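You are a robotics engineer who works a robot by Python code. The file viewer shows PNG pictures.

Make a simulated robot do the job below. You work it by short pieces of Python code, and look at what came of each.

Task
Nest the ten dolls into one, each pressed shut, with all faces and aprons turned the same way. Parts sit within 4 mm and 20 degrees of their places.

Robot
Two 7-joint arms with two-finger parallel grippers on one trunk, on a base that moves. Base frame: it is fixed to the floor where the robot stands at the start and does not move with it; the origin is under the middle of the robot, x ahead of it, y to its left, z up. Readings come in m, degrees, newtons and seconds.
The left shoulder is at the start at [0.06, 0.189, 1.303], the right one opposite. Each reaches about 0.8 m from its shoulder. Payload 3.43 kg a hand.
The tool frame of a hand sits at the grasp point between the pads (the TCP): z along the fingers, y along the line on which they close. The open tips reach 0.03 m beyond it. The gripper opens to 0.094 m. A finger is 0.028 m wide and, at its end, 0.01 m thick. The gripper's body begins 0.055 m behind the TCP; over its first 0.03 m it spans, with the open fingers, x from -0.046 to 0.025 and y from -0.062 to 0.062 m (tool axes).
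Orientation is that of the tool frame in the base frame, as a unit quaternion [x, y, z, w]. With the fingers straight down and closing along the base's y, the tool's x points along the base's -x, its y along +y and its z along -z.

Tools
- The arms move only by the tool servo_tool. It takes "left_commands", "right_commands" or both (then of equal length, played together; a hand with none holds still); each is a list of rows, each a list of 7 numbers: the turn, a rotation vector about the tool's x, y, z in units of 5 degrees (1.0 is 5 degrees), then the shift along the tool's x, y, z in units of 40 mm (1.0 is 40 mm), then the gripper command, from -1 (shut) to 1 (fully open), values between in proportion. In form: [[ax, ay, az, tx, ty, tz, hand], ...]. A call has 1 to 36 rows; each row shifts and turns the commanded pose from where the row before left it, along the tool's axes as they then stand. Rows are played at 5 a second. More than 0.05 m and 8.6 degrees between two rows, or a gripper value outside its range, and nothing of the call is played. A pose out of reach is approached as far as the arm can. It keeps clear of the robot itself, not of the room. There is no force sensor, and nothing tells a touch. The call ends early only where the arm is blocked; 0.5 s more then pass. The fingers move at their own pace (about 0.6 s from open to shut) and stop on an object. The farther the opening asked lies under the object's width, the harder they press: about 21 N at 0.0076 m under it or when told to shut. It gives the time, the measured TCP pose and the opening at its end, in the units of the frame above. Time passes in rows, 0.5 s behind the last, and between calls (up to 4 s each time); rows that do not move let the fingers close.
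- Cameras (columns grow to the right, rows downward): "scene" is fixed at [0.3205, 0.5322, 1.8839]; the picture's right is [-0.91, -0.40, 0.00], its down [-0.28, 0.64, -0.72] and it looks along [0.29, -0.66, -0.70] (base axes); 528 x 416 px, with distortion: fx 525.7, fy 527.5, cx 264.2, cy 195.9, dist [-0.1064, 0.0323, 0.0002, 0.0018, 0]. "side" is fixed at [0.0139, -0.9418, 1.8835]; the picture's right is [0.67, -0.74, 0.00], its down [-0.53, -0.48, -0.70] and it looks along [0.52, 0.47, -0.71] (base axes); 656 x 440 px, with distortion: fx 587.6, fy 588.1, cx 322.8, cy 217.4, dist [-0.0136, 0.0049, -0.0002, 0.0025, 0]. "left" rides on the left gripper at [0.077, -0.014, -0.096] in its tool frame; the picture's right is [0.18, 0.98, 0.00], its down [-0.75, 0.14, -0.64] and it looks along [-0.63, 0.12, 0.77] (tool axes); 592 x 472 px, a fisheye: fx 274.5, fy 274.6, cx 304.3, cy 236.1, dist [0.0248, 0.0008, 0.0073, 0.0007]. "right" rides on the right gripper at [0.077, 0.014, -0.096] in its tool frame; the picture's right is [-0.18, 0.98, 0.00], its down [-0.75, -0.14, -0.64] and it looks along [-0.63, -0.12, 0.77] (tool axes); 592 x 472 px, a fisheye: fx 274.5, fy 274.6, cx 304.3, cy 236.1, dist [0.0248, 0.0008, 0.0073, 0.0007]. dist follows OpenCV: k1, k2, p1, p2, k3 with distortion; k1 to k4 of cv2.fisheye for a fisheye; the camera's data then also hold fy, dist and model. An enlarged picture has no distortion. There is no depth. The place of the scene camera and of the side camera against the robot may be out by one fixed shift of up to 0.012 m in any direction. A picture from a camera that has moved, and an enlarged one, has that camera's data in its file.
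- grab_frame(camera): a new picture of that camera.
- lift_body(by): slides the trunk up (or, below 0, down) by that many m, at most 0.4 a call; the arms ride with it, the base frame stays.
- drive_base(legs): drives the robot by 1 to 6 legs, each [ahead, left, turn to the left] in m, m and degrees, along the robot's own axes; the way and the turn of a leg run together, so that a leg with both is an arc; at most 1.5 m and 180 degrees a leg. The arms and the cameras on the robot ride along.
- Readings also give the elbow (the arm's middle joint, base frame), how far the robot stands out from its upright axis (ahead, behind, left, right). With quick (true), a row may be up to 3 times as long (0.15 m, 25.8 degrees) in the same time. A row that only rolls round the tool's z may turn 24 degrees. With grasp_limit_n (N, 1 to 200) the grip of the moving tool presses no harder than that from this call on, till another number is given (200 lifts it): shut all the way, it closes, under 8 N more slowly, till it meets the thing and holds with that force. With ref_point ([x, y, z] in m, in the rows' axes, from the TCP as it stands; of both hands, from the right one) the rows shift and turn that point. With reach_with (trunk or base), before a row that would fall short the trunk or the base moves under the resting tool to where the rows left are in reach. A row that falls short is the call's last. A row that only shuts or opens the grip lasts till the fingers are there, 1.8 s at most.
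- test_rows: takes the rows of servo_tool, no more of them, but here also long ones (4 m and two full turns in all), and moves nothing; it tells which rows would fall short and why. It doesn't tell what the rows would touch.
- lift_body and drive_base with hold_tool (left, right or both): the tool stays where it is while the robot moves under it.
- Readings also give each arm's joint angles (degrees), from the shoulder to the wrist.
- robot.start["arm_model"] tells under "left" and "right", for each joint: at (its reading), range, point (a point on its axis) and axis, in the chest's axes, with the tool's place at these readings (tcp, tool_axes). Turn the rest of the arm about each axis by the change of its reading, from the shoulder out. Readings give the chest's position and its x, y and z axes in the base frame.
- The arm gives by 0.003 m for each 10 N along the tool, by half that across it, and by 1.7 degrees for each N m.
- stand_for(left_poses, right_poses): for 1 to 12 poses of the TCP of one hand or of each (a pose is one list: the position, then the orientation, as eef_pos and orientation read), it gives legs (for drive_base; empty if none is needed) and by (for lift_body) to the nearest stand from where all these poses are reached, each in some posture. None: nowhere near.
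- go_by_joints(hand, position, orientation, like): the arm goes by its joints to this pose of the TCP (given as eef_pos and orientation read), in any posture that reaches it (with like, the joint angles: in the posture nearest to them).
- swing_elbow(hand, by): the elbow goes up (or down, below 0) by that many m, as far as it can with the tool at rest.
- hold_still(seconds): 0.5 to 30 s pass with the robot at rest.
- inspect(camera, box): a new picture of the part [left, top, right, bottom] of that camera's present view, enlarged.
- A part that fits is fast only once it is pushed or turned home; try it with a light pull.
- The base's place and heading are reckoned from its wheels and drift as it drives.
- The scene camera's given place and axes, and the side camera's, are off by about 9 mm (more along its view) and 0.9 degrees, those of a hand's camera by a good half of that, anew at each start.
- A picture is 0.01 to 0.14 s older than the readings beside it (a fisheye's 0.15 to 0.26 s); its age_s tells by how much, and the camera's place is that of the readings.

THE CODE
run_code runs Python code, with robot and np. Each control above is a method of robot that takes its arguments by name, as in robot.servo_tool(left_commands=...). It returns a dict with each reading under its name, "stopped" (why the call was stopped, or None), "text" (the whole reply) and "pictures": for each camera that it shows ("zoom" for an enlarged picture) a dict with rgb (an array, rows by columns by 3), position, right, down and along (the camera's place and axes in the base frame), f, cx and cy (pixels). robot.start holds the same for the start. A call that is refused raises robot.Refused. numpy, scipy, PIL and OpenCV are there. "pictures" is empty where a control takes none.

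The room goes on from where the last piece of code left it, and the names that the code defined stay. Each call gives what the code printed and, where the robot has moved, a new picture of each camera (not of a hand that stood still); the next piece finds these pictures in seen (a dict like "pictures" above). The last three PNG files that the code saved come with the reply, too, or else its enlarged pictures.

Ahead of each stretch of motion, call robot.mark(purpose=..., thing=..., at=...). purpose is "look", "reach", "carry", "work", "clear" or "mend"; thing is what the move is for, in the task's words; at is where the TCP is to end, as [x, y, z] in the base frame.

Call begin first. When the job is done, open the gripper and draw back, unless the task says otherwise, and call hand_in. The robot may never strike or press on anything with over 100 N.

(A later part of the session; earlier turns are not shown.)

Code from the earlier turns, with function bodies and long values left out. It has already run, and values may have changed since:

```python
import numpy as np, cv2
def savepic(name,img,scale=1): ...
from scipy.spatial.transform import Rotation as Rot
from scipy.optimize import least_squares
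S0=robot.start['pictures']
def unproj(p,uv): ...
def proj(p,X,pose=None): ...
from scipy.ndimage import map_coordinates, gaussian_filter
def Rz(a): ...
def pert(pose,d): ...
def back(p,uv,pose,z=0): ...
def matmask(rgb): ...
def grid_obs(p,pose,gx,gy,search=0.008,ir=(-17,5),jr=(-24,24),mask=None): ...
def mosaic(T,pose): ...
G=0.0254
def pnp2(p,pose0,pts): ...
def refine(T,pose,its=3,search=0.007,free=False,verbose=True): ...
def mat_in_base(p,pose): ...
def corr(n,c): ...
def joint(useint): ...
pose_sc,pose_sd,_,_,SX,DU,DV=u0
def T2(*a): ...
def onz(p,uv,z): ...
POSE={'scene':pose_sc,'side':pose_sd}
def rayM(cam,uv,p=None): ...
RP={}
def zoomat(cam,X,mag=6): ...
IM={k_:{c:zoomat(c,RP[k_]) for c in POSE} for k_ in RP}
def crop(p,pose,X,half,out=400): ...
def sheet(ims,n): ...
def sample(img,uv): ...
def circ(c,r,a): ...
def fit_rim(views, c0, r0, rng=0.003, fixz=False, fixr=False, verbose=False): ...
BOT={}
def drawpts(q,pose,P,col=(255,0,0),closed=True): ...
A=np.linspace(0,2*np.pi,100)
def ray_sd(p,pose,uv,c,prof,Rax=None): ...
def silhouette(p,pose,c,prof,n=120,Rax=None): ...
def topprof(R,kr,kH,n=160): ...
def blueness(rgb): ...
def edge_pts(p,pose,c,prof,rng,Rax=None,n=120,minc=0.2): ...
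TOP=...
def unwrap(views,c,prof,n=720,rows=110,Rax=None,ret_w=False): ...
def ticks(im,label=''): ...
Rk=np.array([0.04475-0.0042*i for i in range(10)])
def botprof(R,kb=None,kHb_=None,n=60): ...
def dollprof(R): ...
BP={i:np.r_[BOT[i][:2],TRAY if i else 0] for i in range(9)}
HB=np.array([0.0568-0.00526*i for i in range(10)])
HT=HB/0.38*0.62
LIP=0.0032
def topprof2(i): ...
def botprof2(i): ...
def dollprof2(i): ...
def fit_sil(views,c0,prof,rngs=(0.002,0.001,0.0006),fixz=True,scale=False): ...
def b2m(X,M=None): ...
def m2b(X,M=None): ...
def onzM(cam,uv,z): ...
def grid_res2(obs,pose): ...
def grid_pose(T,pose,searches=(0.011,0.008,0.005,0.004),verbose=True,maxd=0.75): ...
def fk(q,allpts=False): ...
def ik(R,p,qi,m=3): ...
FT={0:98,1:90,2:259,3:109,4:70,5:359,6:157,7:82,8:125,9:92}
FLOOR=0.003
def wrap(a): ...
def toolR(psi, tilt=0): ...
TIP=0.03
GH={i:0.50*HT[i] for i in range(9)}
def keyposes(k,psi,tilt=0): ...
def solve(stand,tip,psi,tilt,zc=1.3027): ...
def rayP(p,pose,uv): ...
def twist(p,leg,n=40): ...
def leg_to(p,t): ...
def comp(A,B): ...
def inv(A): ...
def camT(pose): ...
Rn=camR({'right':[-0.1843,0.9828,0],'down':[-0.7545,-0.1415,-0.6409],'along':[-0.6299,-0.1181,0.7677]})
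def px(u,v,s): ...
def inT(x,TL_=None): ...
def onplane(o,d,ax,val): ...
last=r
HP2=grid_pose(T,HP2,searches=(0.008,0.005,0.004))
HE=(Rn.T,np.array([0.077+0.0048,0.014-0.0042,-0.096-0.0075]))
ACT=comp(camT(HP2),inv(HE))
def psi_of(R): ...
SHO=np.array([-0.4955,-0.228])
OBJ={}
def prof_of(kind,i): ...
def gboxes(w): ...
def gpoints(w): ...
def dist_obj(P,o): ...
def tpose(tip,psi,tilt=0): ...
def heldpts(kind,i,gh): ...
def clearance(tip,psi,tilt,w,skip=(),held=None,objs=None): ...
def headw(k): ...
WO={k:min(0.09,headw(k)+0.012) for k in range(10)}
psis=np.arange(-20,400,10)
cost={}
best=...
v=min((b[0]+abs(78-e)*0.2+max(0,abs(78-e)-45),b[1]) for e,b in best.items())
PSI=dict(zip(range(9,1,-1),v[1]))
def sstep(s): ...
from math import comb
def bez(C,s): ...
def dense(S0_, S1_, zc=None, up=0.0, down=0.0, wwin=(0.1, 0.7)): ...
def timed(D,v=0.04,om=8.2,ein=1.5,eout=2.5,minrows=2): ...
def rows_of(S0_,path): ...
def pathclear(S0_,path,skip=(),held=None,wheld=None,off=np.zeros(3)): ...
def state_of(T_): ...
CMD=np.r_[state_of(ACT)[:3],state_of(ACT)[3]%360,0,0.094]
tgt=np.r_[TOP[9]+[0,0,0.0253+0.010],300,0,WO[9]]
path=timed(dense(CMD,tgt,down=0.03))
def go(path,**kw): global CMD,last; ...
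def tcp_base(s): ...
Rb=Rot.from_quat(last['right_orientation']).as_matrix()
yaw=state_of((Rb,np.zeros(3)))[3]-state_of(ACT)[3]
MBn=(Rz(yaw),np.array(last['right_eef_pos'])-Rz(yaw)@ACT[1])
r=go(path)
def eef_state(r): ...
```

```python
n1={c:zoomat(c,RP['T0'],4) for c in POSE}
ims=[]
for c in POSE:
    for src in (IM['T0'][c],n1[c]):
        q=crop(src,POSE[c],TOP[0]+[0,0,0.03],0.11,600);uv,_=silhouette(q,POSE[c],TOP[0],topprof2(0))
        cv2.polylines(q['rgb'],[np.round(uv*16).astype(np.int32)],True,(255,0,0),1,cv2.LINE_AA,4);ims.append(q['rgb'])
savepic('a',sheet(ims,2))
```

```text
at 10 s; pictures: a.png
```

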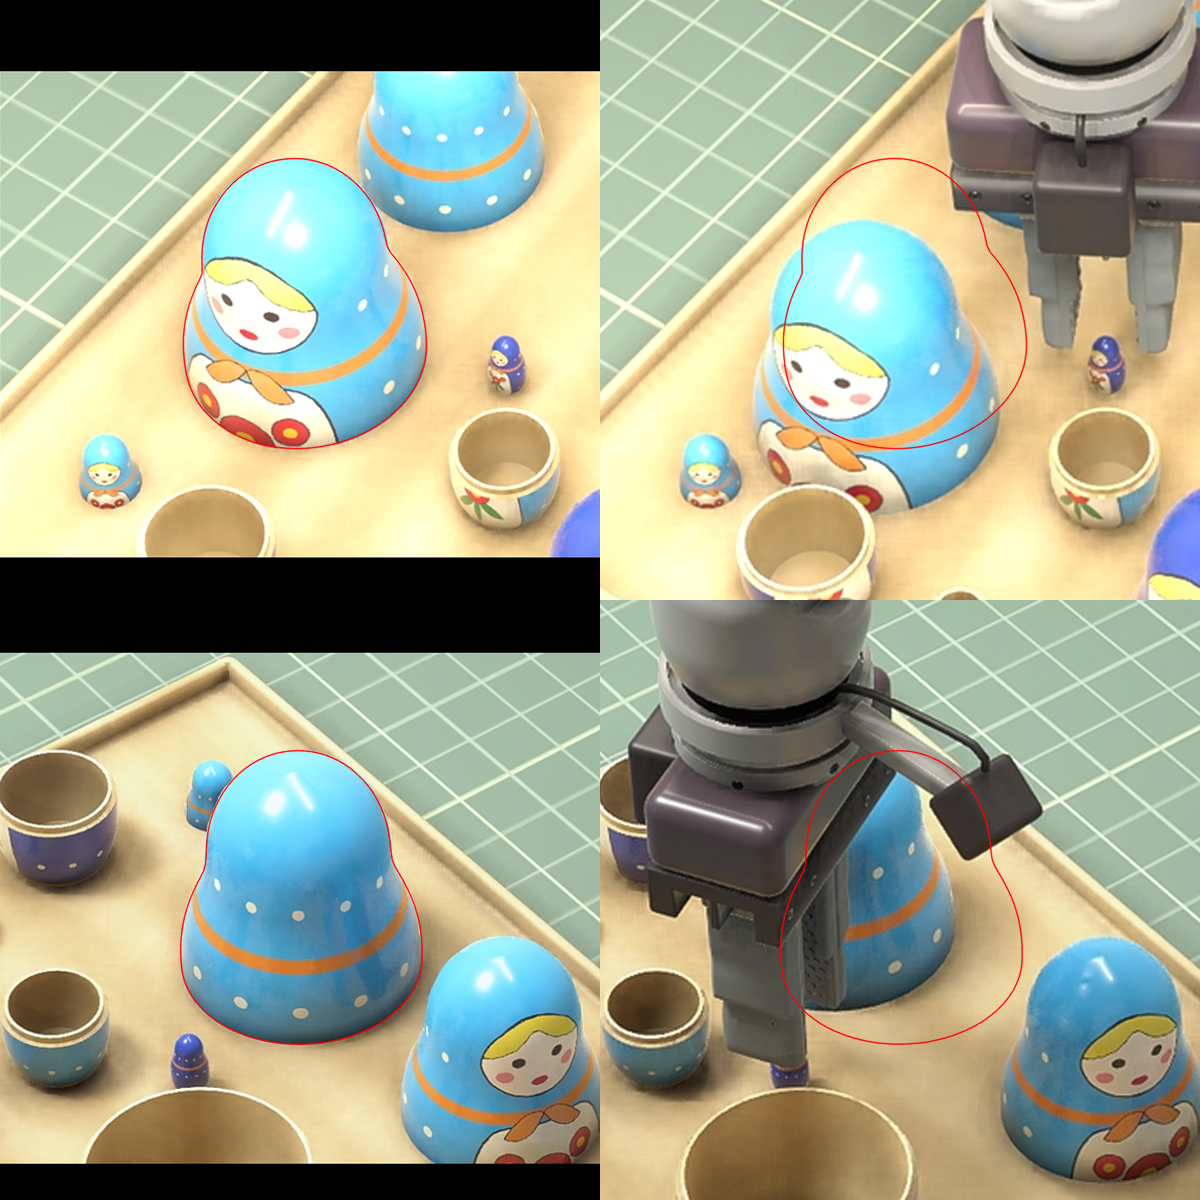

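```python
def gripper_hit(pose,p,uv,Tt,w,margin=0.002,maxdist=None):
    R,o=pose;d=unproj(p,uv)@R;d/=np.linalg.norm(d,axis=1)[:,None];d=d@Tt[0];o=(o-Tt[1])@Tt[0];hit=np.zeros(len(d),bool)
    hand=np.linalg.norm(o)<0.2
    for j,(a,b) in enumerate(gboxes(w)):
        if hand and j==8:continue
        a=np.array(a)-margin;b=np.array(b)+margin
        t1=(a-o)/(d+1e-12);t2=(b-o)/(d+1e-12);tn=np.minimum(t1,t2).max(1);tf=np.maximum(t1,t2).min(1)
        h=(tf>tn)&(tn>0)
        if maxdist is not None:h&=tn<maxdist
        hit|=h
    return hit
def obj_hit(pose,p,uv,name,c,margin=0.001):
    hit=np.zeros(len(uv),bool);dc=np.linalg.norm((c-pose[1])[:2])
    for n,ob in OBJ.items():
        if n==name or ob.get('held') or np.linalg.norm(ob['p'][:2]-c[:2])>0.2 or np.linalg.norm(ob['p'][:2]-c[:2])<0.005:continue
        if np.linalg.norm((ob['p']-pose[1])[:2])>dc:continue
        h,r=prof_of(ob['kind'],ob['i']);hit|=ray_sd(p,pose,uv,ob['p'],(h[::3],r[::3]))[0]<margin
    return hit
def rim_pts(p,pose,c,r,rg,n=90):
    im=p.get('_g')
    if im is None:im=p['_g']=gaussian_filter(p['rgb'].astype(float)[...,1:].mean(2),0.6)
    a=np.linspace(0,2*np.pi,n,endpoint=False);ts=np.arange(-rg,rg+1e-9,0.00005)
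    uv=proj(p,circ(c,r+ts[None,:],a[:,None]),pose);v=sample(im,uv);g=np.gradient(gaussian_filter(v,(0,1.5)),axis=1);j=g.argmax(1);w=g.max(1)
    H,W=im.shape;q=uv[np.arange(n),j]
    ok=(j>0)&(j<len(ts)-1)&(w>0.4*np.median(w))&(w>0.8)&(q[:,0]>1)&(q[:,0]<W-2)&(q[:,1]>1)&(q[:,1]<H-2)
    return q[ok]
RIN=np.array([BOT[i][3] for i in range(9)]);HR=np.array([BOT[i][2]-BP[i][2] for i in range(9)])
def obj_pts(p,pose,name,c,rg,Tt=None,w=None):
    ob=OBJ[name];i=ob['i']
    if ob['kind']=='bot':e=rim_pts(p,pose,c+[0,0,HR[i]],RIN[i],min(rg,RIN[i]*.5))
    else:e=edge_pts(p,pose,c,prof_of(ob['kind'],i),min(rg,Rk[i]*.5),n=120)
    if len(e):
        e=e[~obj_hit(pose,p,e,name,c)]
    if len(e) and Tt is not None:e=e[~gripper_hit(pose,p,e,Tt,w)]
    return e
def obj_res(p,pose,name,c,e):
    ob=OBJ[name];i=ob['i']
    if len(e)==0:return np.zeros(0)
    if ob['kind']=='bot':return (np.linalg.norm(back(p,e,pose,c[2]+HR[i])[:,:2]-c[:2],axis=1)-RIN[i])*1000
    return ray_sd(p,pose,e,c,prof_of(ob['kind'],i))[0]*1000
def measure(name,views,c0=None,rgs=(0.002,0.001),Tt=None,w=None):
    c=np.array(OBJ[name]['p'] if c0 is None else c0,float)
    for rg in rgs:
        E=[obj_pts(p,q,name,c,rg,Tt,w) for p,q in views]
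        if sum(map(len,E))<15:return c,9,[0]*len(views)
        f=lambda x:np.concatenate([obj_res(p,q,name,np.r_[x,c[2]],e) for (p,q),e in zip(views,E)])
        s=least_squares(f,c[:2],loss='cauchy',f_scale=max(0.15,rg*100),x_scale=.001);c=np.r_[s.x,c[2]]
    return c,np.median(abs(s.fun)),[int((abs(obj_res(p,q,name,c,e))<0.4).sum()) for (p,q),e in zip(views,E)]
def center(name):
    ob=OBJ[name];return ob['p']+[0,0,prof_of(ob['kind'],ob['i'])[0][-1]*.45]
def survey(names=None,quiet=True):
    out={};Tt=tpose(CMD[:3],CMD[3],CMD[4]);msg=[]
    for n in names or list(OBJ):
        if OBJ[n].get('held'):continue
        V=[(zoomat(c,center(n)),POSE[c]) for c in POSE];c,e,k=measure(n,V,Tt=Tt,w=last['right_opening']);d=(c-OBJ[n]['p'])[:2]*1000;out[n]=(c,e,k,V)
        msg.append('%s%s d=%.1f,%.1f e=%.2f n=%s'%('!!' if (np.linalg.norm(d)>0.5 or sum(k)<40) else '',n,*d,e,k))
    print('; '.join(msg));return out
OBJ['T0']['p']=TOP[0]+[-0.009,0.031,0]
V=[(zoomat(c,center('T0')),POSE[c]) for c in POSE]
c,e,k_=measure('T0',V,rgs=(0.006,0.003,0.001),Tt=tpose(CMD[:3],CMD[3]),w=0.0223);print(c,c-TOP[0],e,k_);OBJ['T0']['p']=c;TOP[0]=c.copy()
sv=survey()
savepic('a',ticks(unwrap(V[:1],c,topprof2(0),rows=200),'T0'),1.5)
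```

```text
[-0.11392914 -0.01003548  0.0051    ] [-0.00951812  0.0287395   0.        ] 0.14124942570475918 [60, 20]
T0 d=-0.0,0.0 e=0.14 n=[61, 21]; B0 d=0.0,-0.1 e=0.05 n=[0, 77]; T1 d=-0.2,-0.3 e=0.12 n=[43, 57]; B1 d=-0.1,-0.1 e=0.10 n=[75, 90]; T2 d=0.1,-0.2 e=0.10 n=[0, 58]; B2 d=-0.1,-0.1 e=0.10 n=[89, 90]; T3 d=-0.1,-0.1 e=0.18 n=[46, 48]; B3 d=-0.1,-0.1 e=0.10 n=[64, 90]; T4 d=-0.2,-0.4 e=0.12 n=[0, 91]; B4 d=-0.1,-0.1 e=0.09 n=[89, 90]; T5 d=-0.0,-0.2 e=0.12 n=[69, 62]; B5 d=-0.2,-0.0 e=0.05 n=[90, 16]; T6 d=0.1,-0.3 e=0.11 n=[66, 62]; B6 d=-0.1,-0.1 e=0.05 n=[90, 90]; T7 d=-0.1,-0.0 e=0.08 n=[57, 27]; B7 d=-0.1,-0.1 e=0.06 n=[90, 90]; T8 d=-0.2,-0.1 e=0.09 n=[66, 0]; B8 d=-0.1,-0.1 e=0.05 n=[90, 90]; D9 d=-0.2,-0.3 e=0.06 n=[55, 6]
at 10 s; pictures: a.png
```

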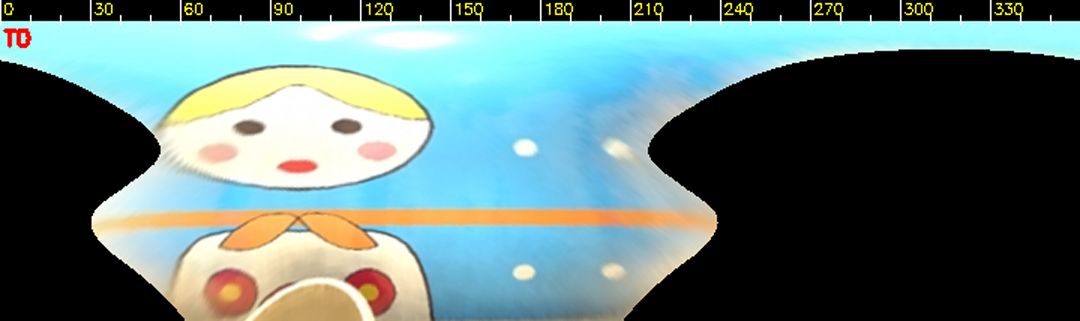

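```python
FT[0]=99
def hand_zoom(pose,X,half):
    p=S0['right'];d=np.linalg.norm(X-pose[1]);uv=proj(p,X,pose);hp=max(half/d*274.5,35)
    b=[int(max(0,uv[0]-hp)),int(max(0,uv[1]-hp)),int(min(592,uv[0]+hp)),int(min(472,uv[1]+hp))]
    return robot.inspect(camera='right',box=b)['pictures']['zoom']
def pose_from_tool(Tt):
    C=comp(Tt,HE);return C[0].T,C[1]
HBOX=[(20,60,160,220),(10,200,170,360),(120,0,300,150),(290,0,470,150),(430,40,570,200),(440,170,585,330),(140,120,310,300),(300,110,470,290)]
def locate(guess=None,w=None,rgs=(0.004,0.002,0.001),verbose=True,extra_mask=None):
    w=last['right_opening'] if w is None else w
    g=guess if guess is not None else CMD+OFF
    Tt=tpose(g[:3],g[3],g[4]);pose0=pose=pose_from_tool(Tt);pf=S0['right']
    V={}
    for n,ob in OBJ.items():
        if ob.get('held') or ob.get('skip'):continue
        X=center(n);uv=proj(pf,X,pose)
        if np.linalg.norm(X-pose[1])<0.33 and 30<uv[0]<562 and 10<uv[1]<290 and np.hypot(uv[0]-304,uv[1]-236)<270:
            V[n]=hand_zoom(pose,X,Rk[ob['i']]*1.7+0.006)
    T=[]
    full=robot.grab_frame(camera='right')['pictures']['right'];mm=matmask(full['rgb'])
    for b in HBOX:
        if mm[b[1]:b[3],b[0]:b[2]].mean()>0.12:T.append(robot.inspect(camera='right',box=list(b))['pictures']['zoom'])
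    for rg in rgs:
        Tt=comp(camT(pose),inv(HE))
        E={n:obj_pts(p,pose,n,OBJ[n]['p'],rg,Tt,w) for n,p in V.items()}
        if extra_mask is not None:E={n:(e[~extra_mask(V[n],pose,e,Tt)] if len(e) else e) for n,e in E.items()}
        obs=np.vstack([np.zeros((0,4))]+[grid_obs(t,pose,G*(1+SX),G,max(0.004,rg*1.8),ir=(-17,6),jr=(-23,23)) for t in T])
        R,o=pose;d=np.c_[obs[:,2:4],np.ones(len(obs))]@R;X=o+d*(-o[2]/d[:,2])[:,None];dist=np.linalg.norm(X-o,axis=1);m=(dist<0.5)&(o[2]/dist>0.3);obs=obs[m];dist=dist[m]
        wg=np.minimum(1,0.3/dist)*np.minimum(1,o[2]/dist/0.5)*2
        def f(d):
            q=pert(pose,d)
            return np.concatenate([grid_res2(obs,q)*wg]+[obj_res(V[n],q,n,OBJ[n]['p'],e)*(0.7 if OBJ[n]['kind']=='bot' else 0.3) for n,e in E.items()]+[Rot.from_matrix(q[0]@pose0[0].T).as_rotvec()*30,(q[1]-pose0[1])*20])
        s=least_squares(f,np.zeros(6),loss='cauchy',f_scale=max(0.12,rg*120),x_scale=0.001);pose=pert(pose,s.x)
    Tt=comp(camT(pose),inv(HE));st=state_of(Tt);st[3]=g[3]+wrap(st[3]-g[3])
    roll=np.degrees(np.arcsin(Tt[0][2,1]))
    if verbose:
        print('grid n',len(obs),'mad %.3f'%(np.median(abs(grid_res2(obs,pose))) if len(obs) else 0),{n:(len(e),round(float(np.median(abs(obj_res(V[n],pose,n,OBJ[n]['p'],e)))),2)) for n,e in E.items() if len(e)})
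        print('tip',(st[:3]*1000).round(2),'psi %.2f tilt %.2f roll %.2f'%(st[3],st[4],roll),'act-cmd',((st[:3]-CMD[:3])*1000).round(2),round(st[3]-CMD[3],2))
    return st,Tt,pose,V
OFF=np.zeros(6)
st,Tt,hp,V=locate()
print('eef',(eef_state(last)[:3]*1000).round(1))
pz=hand_zoom(hp,center('D9')+[0,0,.008],0.025)
q=dict(pz);q['rgb']=pz['rgb'].copy();uv,_=silhouette(q,hp,TOP[9],dollprof2(9));cv2.polylines(q['rgb'],[np.round(uv*16).astype(np.int32)],True,(255,0,0),1,cv2.LINE_AA,4)
def drawtips(q,pose,Tt,w):
    for s_ in (1,-1):drawpts(q,pose,np.array([[.0135,s_*(w/2+.001),.01],[.0135,s_*(w/2+.001),.03],[-.0135,s_*(w/2+.001),.03]])@Tt[0].T+Tt[1],(0,255,0),False)
drawtips(q,hp,Tt,0.0223)
ims=[cv2.resize(q['rgb'],(520,520))]
for c in POSE:
    q=crop(zoomat(c,st[:3]),POSE[c],st[:3]-[0,0,.005],0.04,520);drawtips(q,POSE[c],Tt,0.0223);ims.append(q['rgb'])
savepic('a',sheet(ims,3))
```

```text
grid n 519 mad 0.025 {'T0': (37, 0.25), 'B1': (90, 0.07), 'T2': (47, 0.12), 'B6': (54, 0.3), 'B7': (90, 0.19), 'D9': (15, 0.64)}
tip [-177.13  -69.41   41.42] psi 299.90 tilt 0.01 roll 0.36 act-cmd [-1.66 -1.28  1.02] -0.1
eef [-176.1  -68.6   43.2]
at 10 s; pictures: a.png
```

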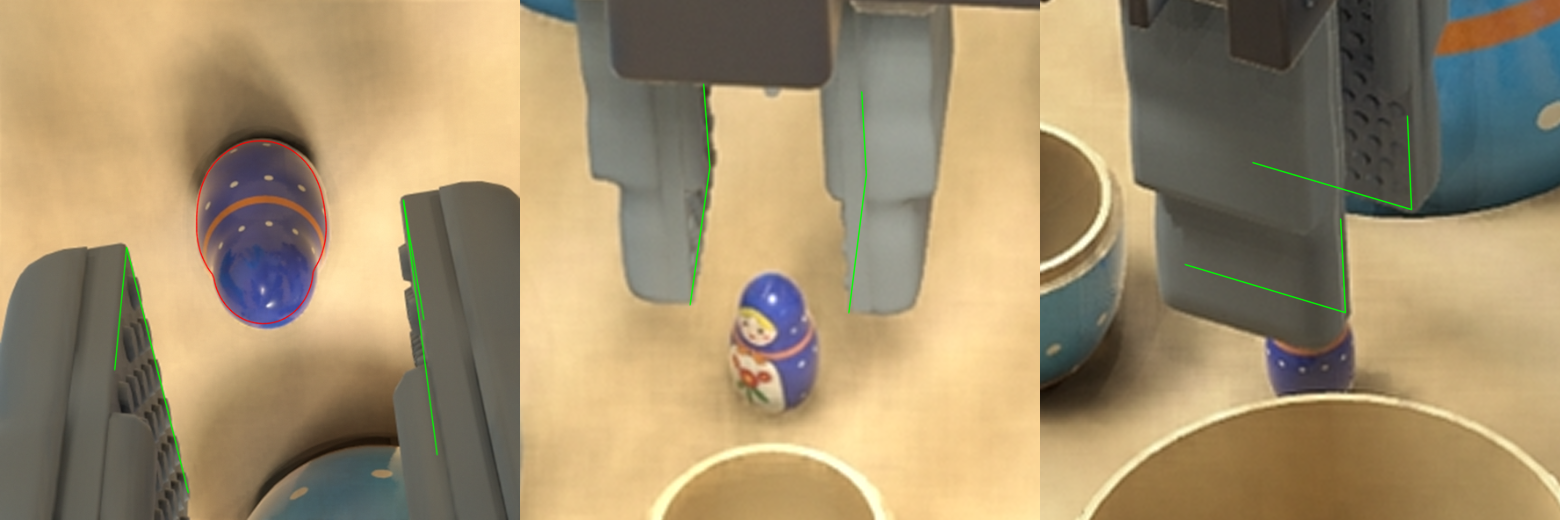

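```python
HT[9]=0.0257-HB[9];GH[9]=0.0176
def setoff(st):
    global OFF
    OFF=np.r_[st[:3]-CMD[:3],0,0,0]
def descend(tgt,n=None,lat=0.45,v=0.012):
    # straight-ish approach: sideways correction early, easing out at the end
    a=CMD.copy();b=np.array(tgt,float);dz=abs(b[2]-a[2]);n=n or max(3,int(np.ceil(dz/v))+1)
    s=np.arange(1,n+1)/n;sz=sstep(s)*0.7+0.3*(1-(1-s)**2);sl=sstep(s/lat)
    P=a+sl[:,None]*(b-a);P[:,2]=a[2]+sz*(b[2]-a[2]);return P
setoff(st)
tgt=np.r_[TOP[9]+[0,0,GH[9]],300,0,WO[9]]-OFF
P=descend(tgt,4);P=np.vstack([P,np.r_[tgt[:5],0]]);print((P[:,:3]*1000).round(1))
r=go(P,grasp_limit_n=8)
OBJ['D9']['held']=True
st,Tt,hp,V=locate()
def views(X,half,hp_,Tt_=None,w=None,ov=(),out=520):
    ims=[];VV=[(hand_zoom(hp_,X,half),hp_)]+[(zoomat(c,X),POSE[c]) for c in POSE]
    for j,(p,pose) in enumerate(VV):
        q=crop(p,pose,X,half*(1 if j==0 else 1.2),out)
        for o_ in ov:
            if o_[0]=='sil':
                uv,_=silhouette(q,pose,o_[1],o_[2],Rax=o_[3] if len(o_)>3 else None);cv2.polylines(q['rgb'],[np.round(uv*16).astype(np.int32)],True,(255,0,0),1,cv2.LINE_AA,4)
            else:drawpts(q,pose,circ(o_[1],o_[2],A),(0,255,0))
        ims.append(q['rgb'])
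    return sheet(ims,3),VV
im,VV=views(center('D9'),0.025,hp,ov=[('sil',TOP[9],dollprof2(9))]);savepic('a',im)
```

```text
[[-174.5  -67.4   35.9]
 [-173.8  -66.9   29.6]
 [-173.8  -66.9   24.1]
 [-173.8  -66.9   21.7]
 [-173.8  -66.9   21.7]]
t 11.8 stopped None ["right joints allow a turn about the tool's z of: [270.0, -80.0]"] eef [0.7197, -0.2171, 0.873] q [0.809, -0.588, 0.001, 0.005] open 0.0103 J [65.3, 59.7, 31.8, 82.9, -1.8, 5.7, -92.7] chest 1.3029
grid n 475 mad 0.026 {'T0': (36, 0.33), 'B1': (90, 0.07), 'T2': (54, 0.12), 'B6': (4, 0.38), 'B7': (90, 0.21)}
tip [-175.18  -68.3    22.8 ] psi 299.89 tilt 0.02 roll 0.04 act-cmd [-1.37 -1.44  1.11] -0.11
at 12 s; pictures: scene, right, side, a.png
```

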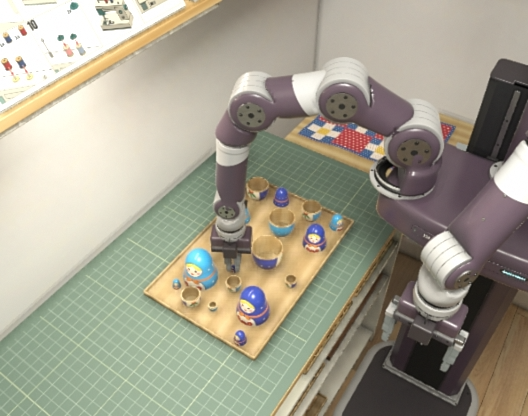

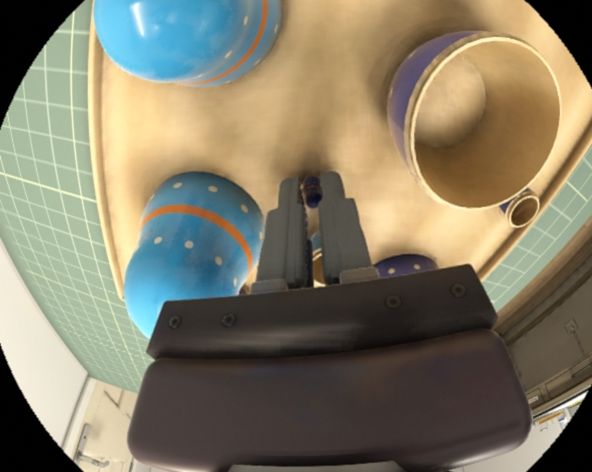

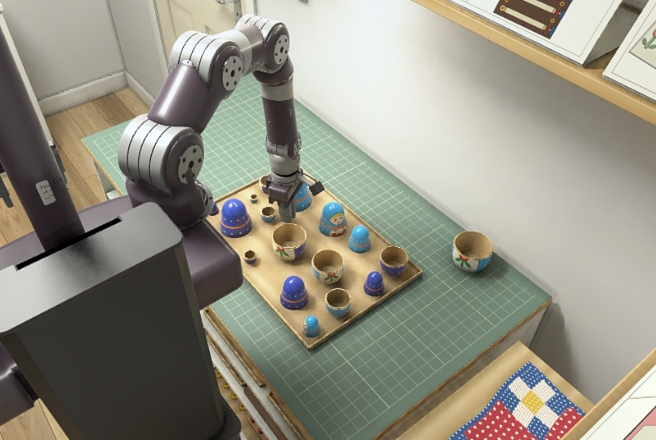

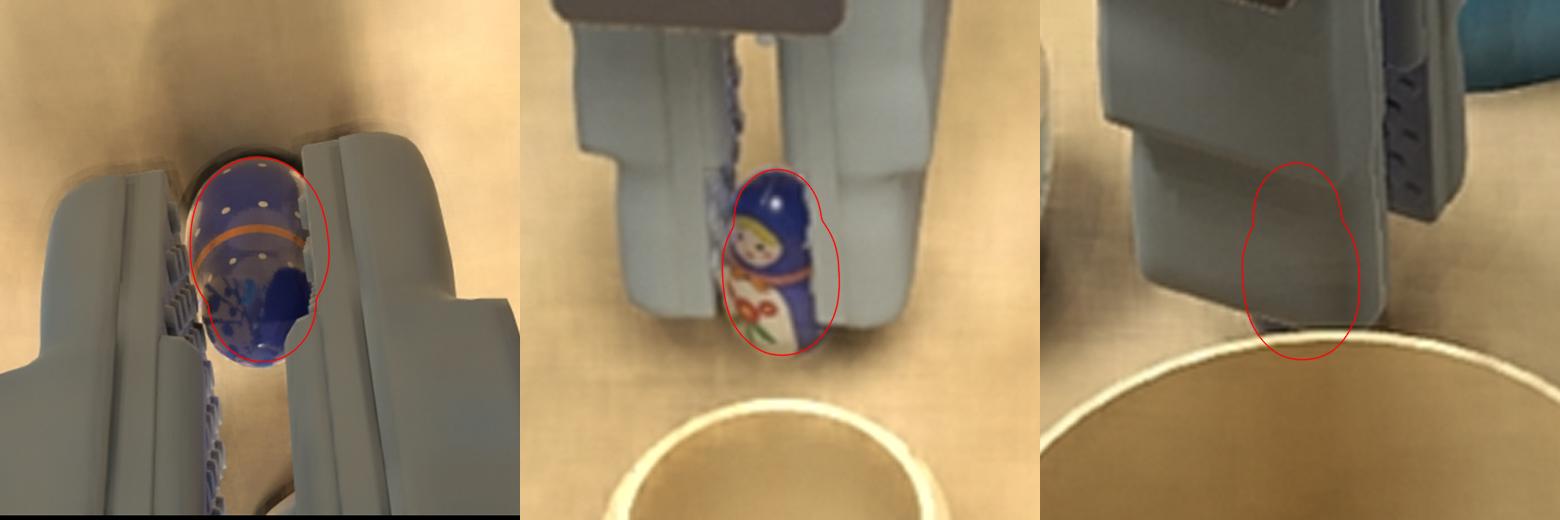

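```python
def hold(name,st,Tt,p=None):
    global HELD
    ob=OBJ[name];ob['held']=True;p=ob['p'] if p is None else p
    HELD=dict(name=name,rel=Tt[0].T@(p-st[:3]),Rrel=Tt[0].T.copy());print('held rel (tool) mm',(HELD['rel']*1000).round(2))
def held_pose(Tt):
    return Tt[1]+Tt[0][:,2]*TIP+Tt[0]@HELD['rel'],Tt[0]@HELD['Rrel']
def tip_for(p,psi,tilt=0):return np.array(p)-toolR(psi,tilt)@HELD['rel']
def plan(tgt,skip,held=None,wheld=None,up=0.0,down=0.0,need=0.010,zs=None,**kw):
    zs=np.arange(max(CMD[2]+up,tgt[2]+down)+0.01,0.36,0.01) if zs is None else zs
    c0=clearance(CMD[:3]+OFF[:3],CMD[3],CMD[4],wheld or CMD[5],skip,held);c1=clearance(tgt[:3]+OFF[:3],tgt[3],tgt[4],wheld or tgt[5],skip,held)
    for zc in zs:
        D=dense(CMD,tgt,zc,up,down,wwin=kw.get('wwin',(0.1,0.6)));P=timed(D,**{k:v for k,v in kw.items() if k!='wwin'})
        if wheld is None:P[:,5]=quant(P[:,5],CMD[5])
        cl=pathclear(CMD,P,skip,held,wheld,OFF[:3])
        lim=lambda n:min([need*1000]+[c[0]*1000-1.5 for c in (c0,c1) if c[1]==n])
        if all(v[0]>=lim(n) for n,v in cl.items()):break
    print('zc %.3f rows %d maxz %.3f'%(zc,len(P),P[:,2].max()),cl,'ends',c0,c1);return P
def quant(w,w0):
    w=w.copy();end=w[-1];prev=w0
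    for i in range(len(w)):
        if abs(w[i]-end)<0.0045:w[i]=end
        elif abs(w[i]-prev)<0.0045:w[i]=prev
        prev=w[i]
    return w
hold('D9',st,Tt);setoff(st)
hv=BP[8]+[0,0,HR[8]+0.004]
tgt=np.r_[tip_for(hv,172),172,0,0]-OFF
P=plan(tgt,('D9','B8'),heldpts('doll',9,GH[9]),0.0103,up=0.004,down=0.004)
print((P[:,:4]*[1000,1000,1000,1]).round(0))
print(robot.test_rows(right_commands=rows_of(CMD,P))['text'])
```

```text
held rel (tool) mm [-0.28  0.15 17.7 ]
zc 0.068 rows 19 maxz 0.066 {'B6': (13.6, 6.0), 'B5': (17.8, 19.0)} ends (np.float64(0.016601493447994276), 'B6') (np.float64(0.01779746399050532), 'B5')
[[-174.  -67.   34.  300.]
 [-175.  -63.   50.  293.]
 [-176.  -58.   56.  285.]
 [-177.  -52.   59.  277.]
 [-178.  -45.   61.  269.]
 [-180.  -38.   63.  262.]
 [-181.  -30.   64.  254.]
 [-183.  -22.   65.  246.]
 [-185.  -14.   65.  238.]
 [-186.   -6.   66.  230.]
 [-188.    2.   66.  223.]
 [-190.   10.   66.  215.]
 [-191.   18.   66.  207.]
 [-193.   26.   65.  199.]
 [-195.   34.   64.  191.]
 [-196.   41.   62.  184.]
 [-197.   47.   60.  176.]
 [-198.   52.   51.  172.]
 [-198.   52.   44.  172.]]
every row is in reach
at 12 s; pictures: scene, side
```

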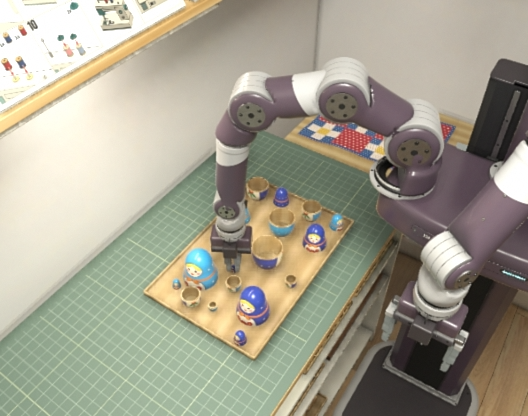

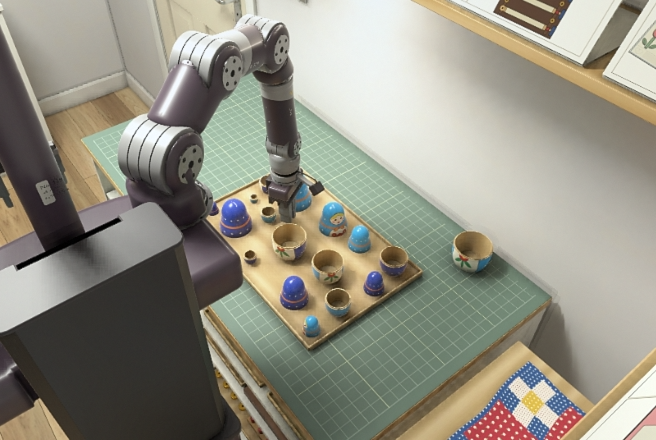

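```python
hv=BP[8]+[0,0,HR[8]+0.006]
tgt=np.r_[tip_for(hv,172),172,0,0]-OFF
P=plan(tgt,('D9','B8'),heldpts('doll',9,GH[9]),0.0103,up=0.004,down=0.004)
robot.mark(purpose='carry',thing='smallest doll',at=tcp_base(np.r_[BP[8]+[0,0,FLOOR+GH[9]],172,0]))
r=go(P)
def heldmask(p,pose,e,Tt):
    c,Ra=held_pose(Tt);ob=OBJ[HELD['name']];h,r=prof_of(ob['kind'],ob['i']);return ray_sd(p,pose,e,c,(h[::3],r[::3]),Ra)[0]<0.0015
st,Tt,hp,V=locate(extra_mask=heldmask)
c,Ra=held_pose(Tt);print('held',(c*1000).round(2),'minus target',((c-BP[8])*1000).round(2))
im,VV=views(c+[0,0,0.004],0.025,hp,ov=[('sil',c,dollprof2(9),Ra),('c',BOT[8][:3],RIN[8])]);savepic('a',im)
```

```text
zc 0.070 rows 19 maxz 0.068 {'B6': (15.3, 6.0), 'B5': (18.6, 19.0)} ends (np.float64(0.016601493447994276), 'B6') (np.float64(0.018567888036142587), 'B5')
t 16.0 stopped None ["right joints allow a turn about the tool's z of: [120.0, -220.0]"] eef [0.7207, -0.0957, 0.8956] q [0.173, 0.985, -0.002, -0.003] open 0.0097 J [48.6, 60.3, 27.3, 77.2, 0.4, 15.4, 49.7] chest 1.3017
grid n 725 mad 0.040 {'T1': (56, 0.17), 'B1': (88, 0.1), 'B5': (15, 0.25), 'B6': (90, 0.1), 'B8': (26, 0.1)}
tip [-198.37   50.24   47.62] psi 171.94 tilt -0.19 roll -0.19 act-cmd [-0.14 -1.35  1.93] -0.06
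held [-198.14   50.3    29.92] minus target [ 1.17  0.04 24.82]
at 16 s; pictures: scene, right, side, a.png
```

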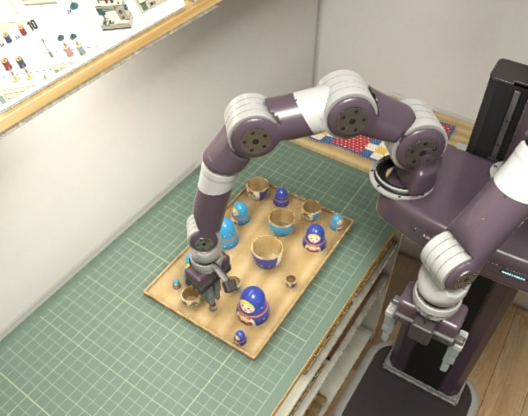

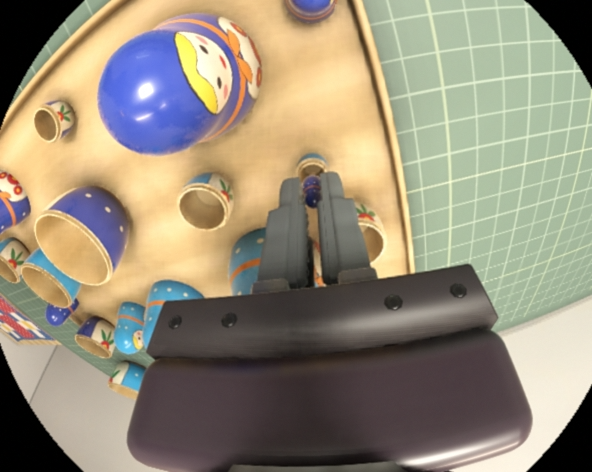

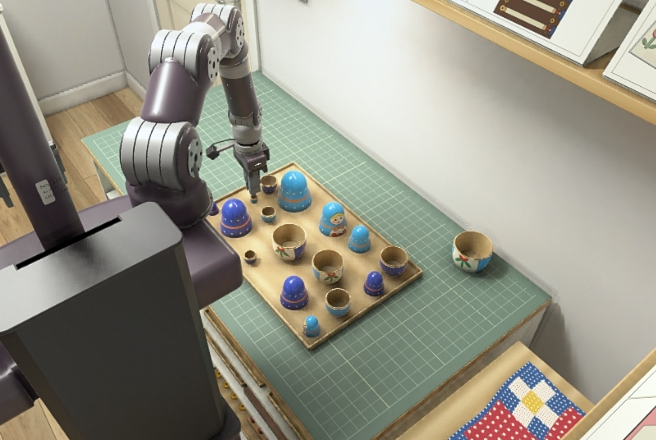

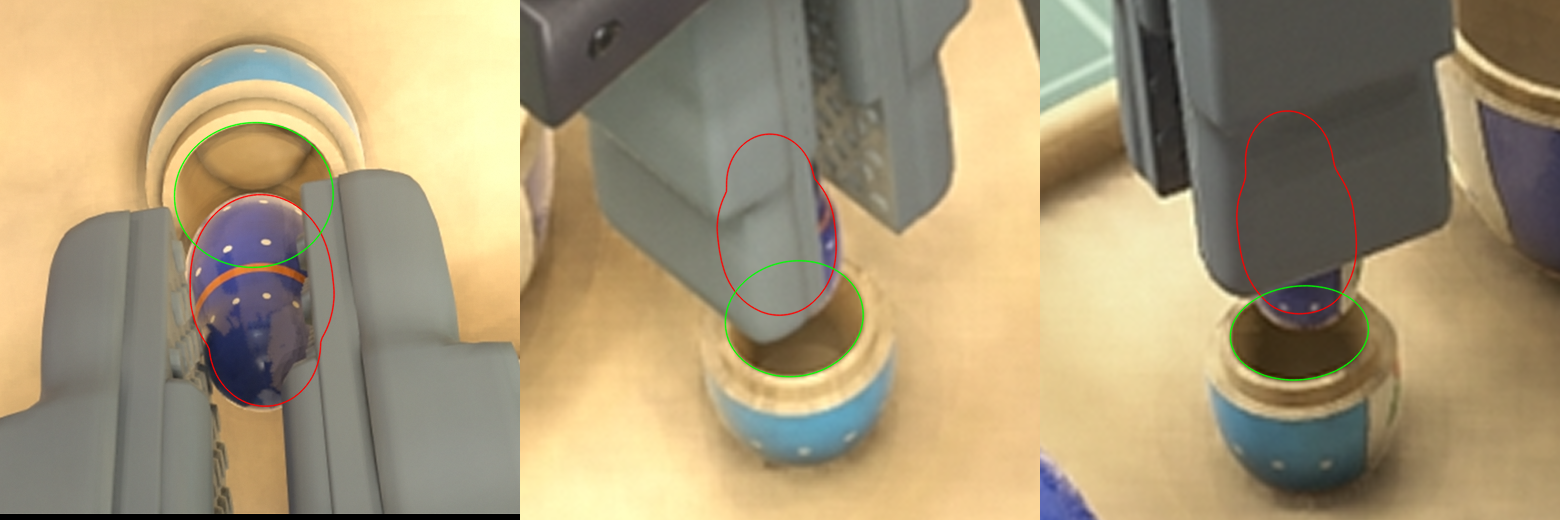

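```python
last=robot.hold_still(seconds=0.5);print(last['right_eef_pos'],last['right_opening'],last['chest position'])
st,Tt,hp,V=locate(extra_mask=heldmask)
c,Ra=held_pose(Tt);print('held',(c*1000).round(2),'minus target',((c-BP[8])*1000).round(2))
im,VV=views(c+[0,0,0.004],0.025,hp,ov=[('sil',c,dollprof2(9),Ra),('c',BOT[8][:3],RIN[8])]);savepic('a',im)
```

```text
[0.7206, -0.0957, 0.8957] 0.0097 [0.1788, -0.3209, 1.3017]
grid n 724 mad 0.039 {'T1': (54, 0.19), 'B1': (90, 0.06), 'B5': (14, 0.2), 'B6': (90, 0.11), 'B8': (23, 0.1)}
tip [-198.51   50.22   46.16] psi 172.04 tilt -0.16 roll -0.09 act-cmd [-0.28 -1.37  0.47] 0.04
held [-198.27   50.31   28.47] minus target [ 1.04  0.05 23.37]
at 17 s; pictures: scene, side, a.png
```

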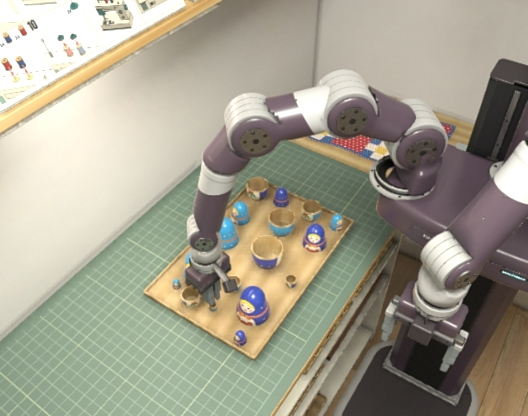

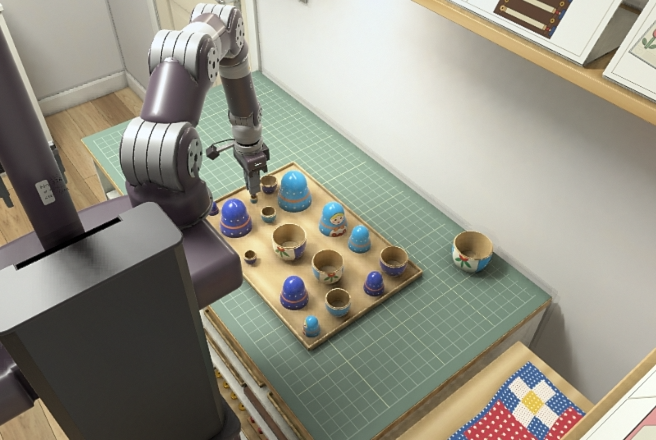

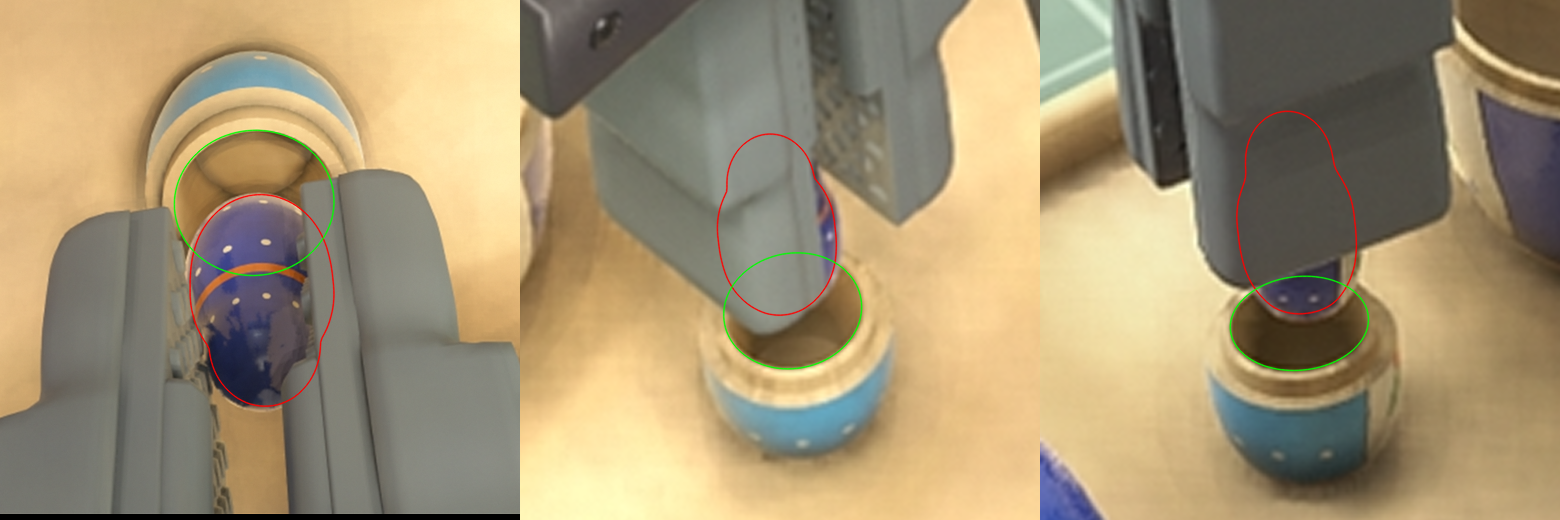

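```python
setoff(st)
tgt=np.r_[tip_for(BP[8]+[-0.0001,0.0002,0.0033],172),172,0,0]-OFF
P=descend(tgt,5,lat=0.25);print((P[:,:3]*1000).round(1))
r=go(np.vstack([P,P[-1]]))
robot.mark(purpose='clear',thing='smallest doll',at=tcp_base(CMD+OFF))
r=go(np.r_[CMD[:5],0.020])
OBJ['D9']['p']=BP[8]+[0,0,0.003]
st,Tt,hp,V=locate()
OBJ['D9']['held']=False;OBJ['D9']['skip']=True
im,VV=views(BP[8]+[0,0,0.015],0.025,hp,ov=[('sil',OBJ['D9']['p'],dollprof2(9)),('c',BOT[8][:3],RIN[8])]);savepic('a',im)
```

```text
[[-199.3   51.7   42.1]
 [-199.4   51.7   36.9]
 [-199.4   51.7   31.5]
 [-199.4   51.7   27.3]
 [-199.4   51.7   25.6]]
t 17.8 stopped None ["right joints allow a turn about the tool's z of: [120.0, -220.0]"] eef [0.7205, -0.0961, 0.8753] q [0.172, 0.985, -0.002, -0.003] open 0.0097 J [48.4, 64.0, 27.1, 74.4, 0.4, 14.7, 49.9] chest 1.3017
t 18.4 stopped None ["right joints allow a turn about the tool's z of: [120.0, -220.0]"] eef [0.7204, -0.0957, 0.8747] q [0.172, 0.985, -0.002, -0.003] open 0.0195 J [48.3, 63.9, 27.2, 74.5, 0.3, 14.7, 50.0] chest 1.3017
grid n 610 mad 0.035 {'T1': (53, 0.26), 'B1': (83, 0.06), 'B5': (8, 0.07), 'B6': (90, 0.1), 'B8': (75, 0.2)}
tip [-200.25   50.95   25.97] psi 172.08 tilt -0.17 roll -0.17 act-cmd [-0.82 -0.77  0.35] 0.08
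at 18 s; pictures: scene, right, side, a.png
```

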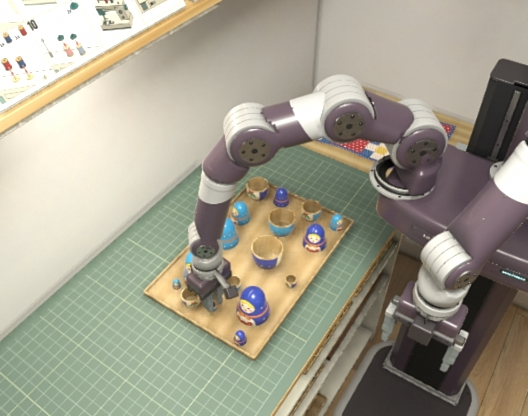

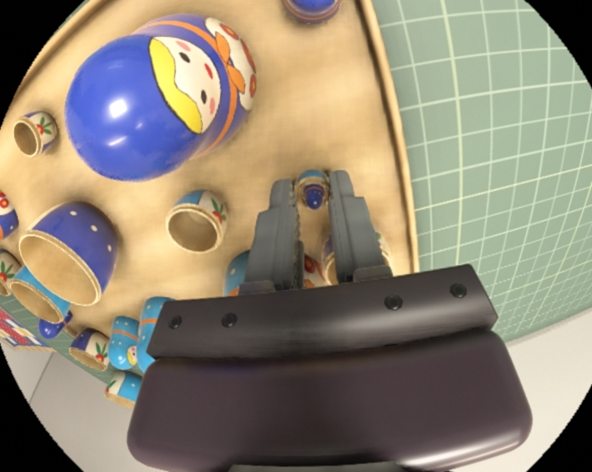

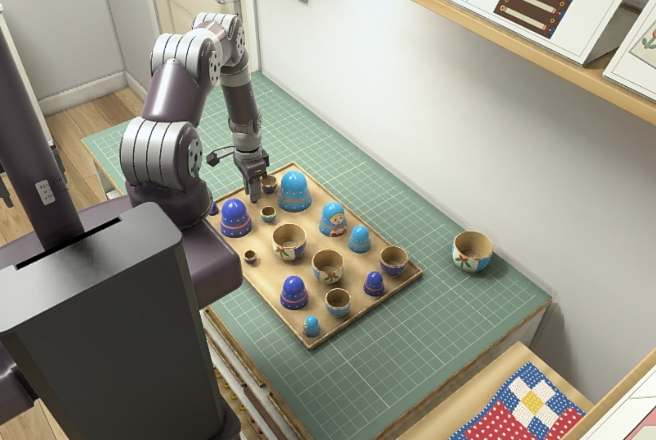

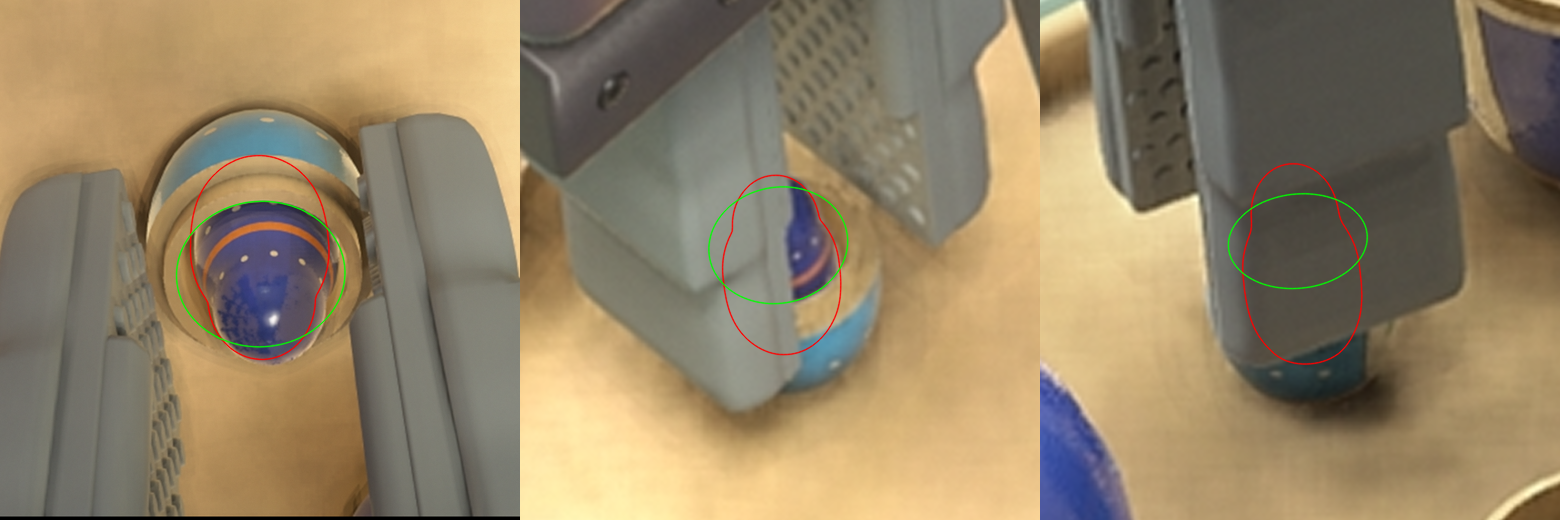

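```python
def replan(k0,psi0,show=True):
    global PSI
    cost={}
    for k in range(k0,1,-1):
        objs={n:o for n,o in OBJ.items() if o['i']<=k};row=[]
        for ps in psis:
            c=0;mc=1
            for nm,tip,psi in keyposes(k,ps):
                al=np.degrees(np.arctan2(*(tip[:2]-SHO)[::-1]))
                if abs(180+al-psi)>160:c+=1e4
            if c==0:
                for nm,tip,psi in keyposes(k,ps):
                    mc=min(mc,clearance(tip,psi,0,WO[k] if nm!='close' else headw(k),skip=('T%d'%k,'D%d'%k,'B%d'%k)+(('B%d'%(k-1),) if nm=='in' else ()),objs=objs)[0])
                c+=max(0,0.008-mc)*2e4+max(0,0.014-mc)*3e3
            row.append((c,mc))
        cost[k]=np.array(row)
        if show and k>=k0-3:print(k,' '.join('%d:%d'%(p_,m*1000) for p_,(c,m) in zip(psis,row) if c<1e4))
    best={psi0:(0,[])}
    for k in range(k0,1,-1):
        nb={}
        for ps,(c,_) in zip(psis,cost[k]):
            if c>=1e4:continue
            nb[keyposes(k,ps)[-1][2]]=min((b[0]+c+abs(ps-e)*0.2+max(0,abs(ps-e)-45),b[1]+[int(ps)]) for e,b in best.items())
        best=nb
    v=min((b[0]+abs(78-e)*0.2+max(0,abs(78-e)-45),b[1]) for e,b in best.items())
    PSI=dict(zip(range(k0,1,-1),v[1]));print(v[0],{k:[int(a[2]) for a in keyposes(k,PSI[k])] for k in PSI})
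WO[8]=0.025
replan(8,172)
for ps in (230,240,250,260,330):print(ps,[clearance(tip,psi,0,WO[8] if nm!='close' else headw(8),skip=('T8','B8','D9','B7')) for nm,tip,psi in keyposes(8,ps)])
```

```text
8 230:5 240:7 250:6 260:3 270:-1 280:-1 290:-1 300:-1 310:-1 320:-1 330:-1 340:-1 350:-1 360:-1 370:-1
7 80:16 90:17 100:20 110:21 120:22 130:20 140:16 150:12 160:10 170:10 180:11 190:13 200:13 210:11 220:10 230:11 240:13 250:16 260:16 270:17 280:20 290:21 300:22 310:20 320:16 330:12 340:10 350:10 360:11
6 120:10 130:12 140:16 150:20 160:17 170:12 180:8 190:7 200:7 210:9 220:9 230:7 240:7 250:10 260:10 270:12 280:12 290:10 300:10
5 10:16 20:13 30:11 40:11 50:12 60:6 70:2 80:-1 90:-1 100:1 110:1 120:-1 130:-1 140:3 150:8 160:14 170:20 180:20 190:16 200:13 210:11 220:11 230:12
165.85081892314216 {8: [240, 79, 197], 7: [150, 150, 163], 6: [120, 58, 109], 5: [50, 197, 135], 4: [90, 104, 108], 3: [70, 49, 206], 2: [170, 156, 117]}
230 [(np.float64(0.0053561596802992415), 'T0'), (np.float64(0.008411942391023839), 'B5'), (np.float64(0.03240704626255539), 'B1')]
240 [(np.float64(0.007381480303531279), 'B5'), (np.float64(0.009222620222479537), 'B5'), (np.float64(0.028082672383206476), 'B1')]
250 [(np.float64(0.006134613916226876), 'T0'), (np.float64(0.011226295971401448), 'B5'), (np.float64(0.02479154828394099), 'B1')]
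260 [(np.float64(0.0036650709216474015), 'T0'), (np.float64(0.01296735459358865), 'B5'), (np.float64(0.02280041251688937), 'B1')]
330 [(np.float64(-0.001), 'T0'), (np.float64(0.01348997838382717), 'B5'), (np.float64(0.023059591597661667), 'B1')]
at 18 s; pictures: none, as the robot has not moved
```

```python
setoff(st)
def settle(P,n=1):return np.vstack([P]+[P[-1]]*n)
tgt=np.r_[TOP[8]+[0,0,HT[8]+0.005],240,0,WO[8]]-OFF
P=plan(tgt,('D9','B8','T8'),up=0.014,down=0.02,need=0.009,wwin=(0.1,0.3));print((P*[1000,1000,1000,1,1,1000]).round(0))
t=robot.test_rows(right_commands=rows_of(CMD,P))['text'];print(t)
if 'every row' in t:
    robot.mark(purpose='reach',thing='top of the 2nd smallest doll',at=tcp_base(np.r_[TOP[8]+[0,0,GH[8]],240,0]))
    r=go(settle(P))
    st,Tt,hp,V=locate()
    sv=survey(['T8','B8','B7','T0','B5','T7'])
    im,VV=views(center('T8'),0.03,hp,ov=[('sil',TOP[8],topprof2(8))]);savepic('a',im)
    im,VV=views(BP[8]+[0,0,.015],0.02,hp,ov=[('sil',OBJ['D9']['p'],dollprof2(9)),('c',BOT[8][:3],RIN[8])]);savepic('b',im)
```

```text
zc 0.104 rows 13 maxz 0.100 {'B5': (15.5, 0.5), 'T0': (11.8, 13.0)} ends (np.float64(0.015495804373162605), 'B5') (np.float64(0.011842063328064466), 'T0')
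[[-199.   52.   38.  172.    0.   20.]
 [-197.   52.   72.  174.    0.   20.]
 [-188.   51.   88.  182.    0.   25.]
 [-176.   51.   95.  190.    0.   25.]
 [-162.   51.   98.  197.    0.   25.]
 [-148.   50.  100.  205.    0.   25.]
 [-133.   50.  100.  212.    0.   25.]
 [-118.   49.   99.  220.    0.   25.]
 [-104.   49.   96.  228.    0.   25.]
 [ -91.   49.   89.  235.    0.   25.]
 [ -82.   48.   63.  240.    0.   25.]
 [ -82.   48.   41.  240.    0.   25.]
 [ -82.   48.   34.  240.    0.   25.]]
every row is in reach
t 21.3 stopped None ["right joints allow a turn about the tool's z of: [200.0, -140.0]"] eef [0.8348, -0.122, 0.8842] q [-0.407, 0.913, 0.0, -0.002] open 0.0246 J [57.8, 77.7, 14.7, 53.4, 0.1, 34.2, -27.1] chest 1.3017
grid n 856 mad 0.026 {'T0': (70, 0.47), 'B5': (90, 0.15), 'T8': (5, 0.33), 'B8': (75, 0.2)}
tip [-81.23  48.25  39.55] psi 240.09 tilt -0.16 roll 0.31 act-cmd [ 1.   -0.11  5.78] 0.09
!!T8 d=0.0,0.0 e=9.00 n=[0, 0]; B8 d=-0.1,-0.1 e=0.06 n=[76, 71]; B7 d=-0.1,-0.1 e=0.06 n=[90, 90]; T0 d=-0.0,-0.1 e=0.13 n=[45, 79]; B5 d=-0.1,-0.1 e=0.09 n=[90, 90]; T7 d=-0.1,-0.0 e=0.08 n=[56, 26]
at 21 s; pictures: scene, right, side, a.png, b.png
```

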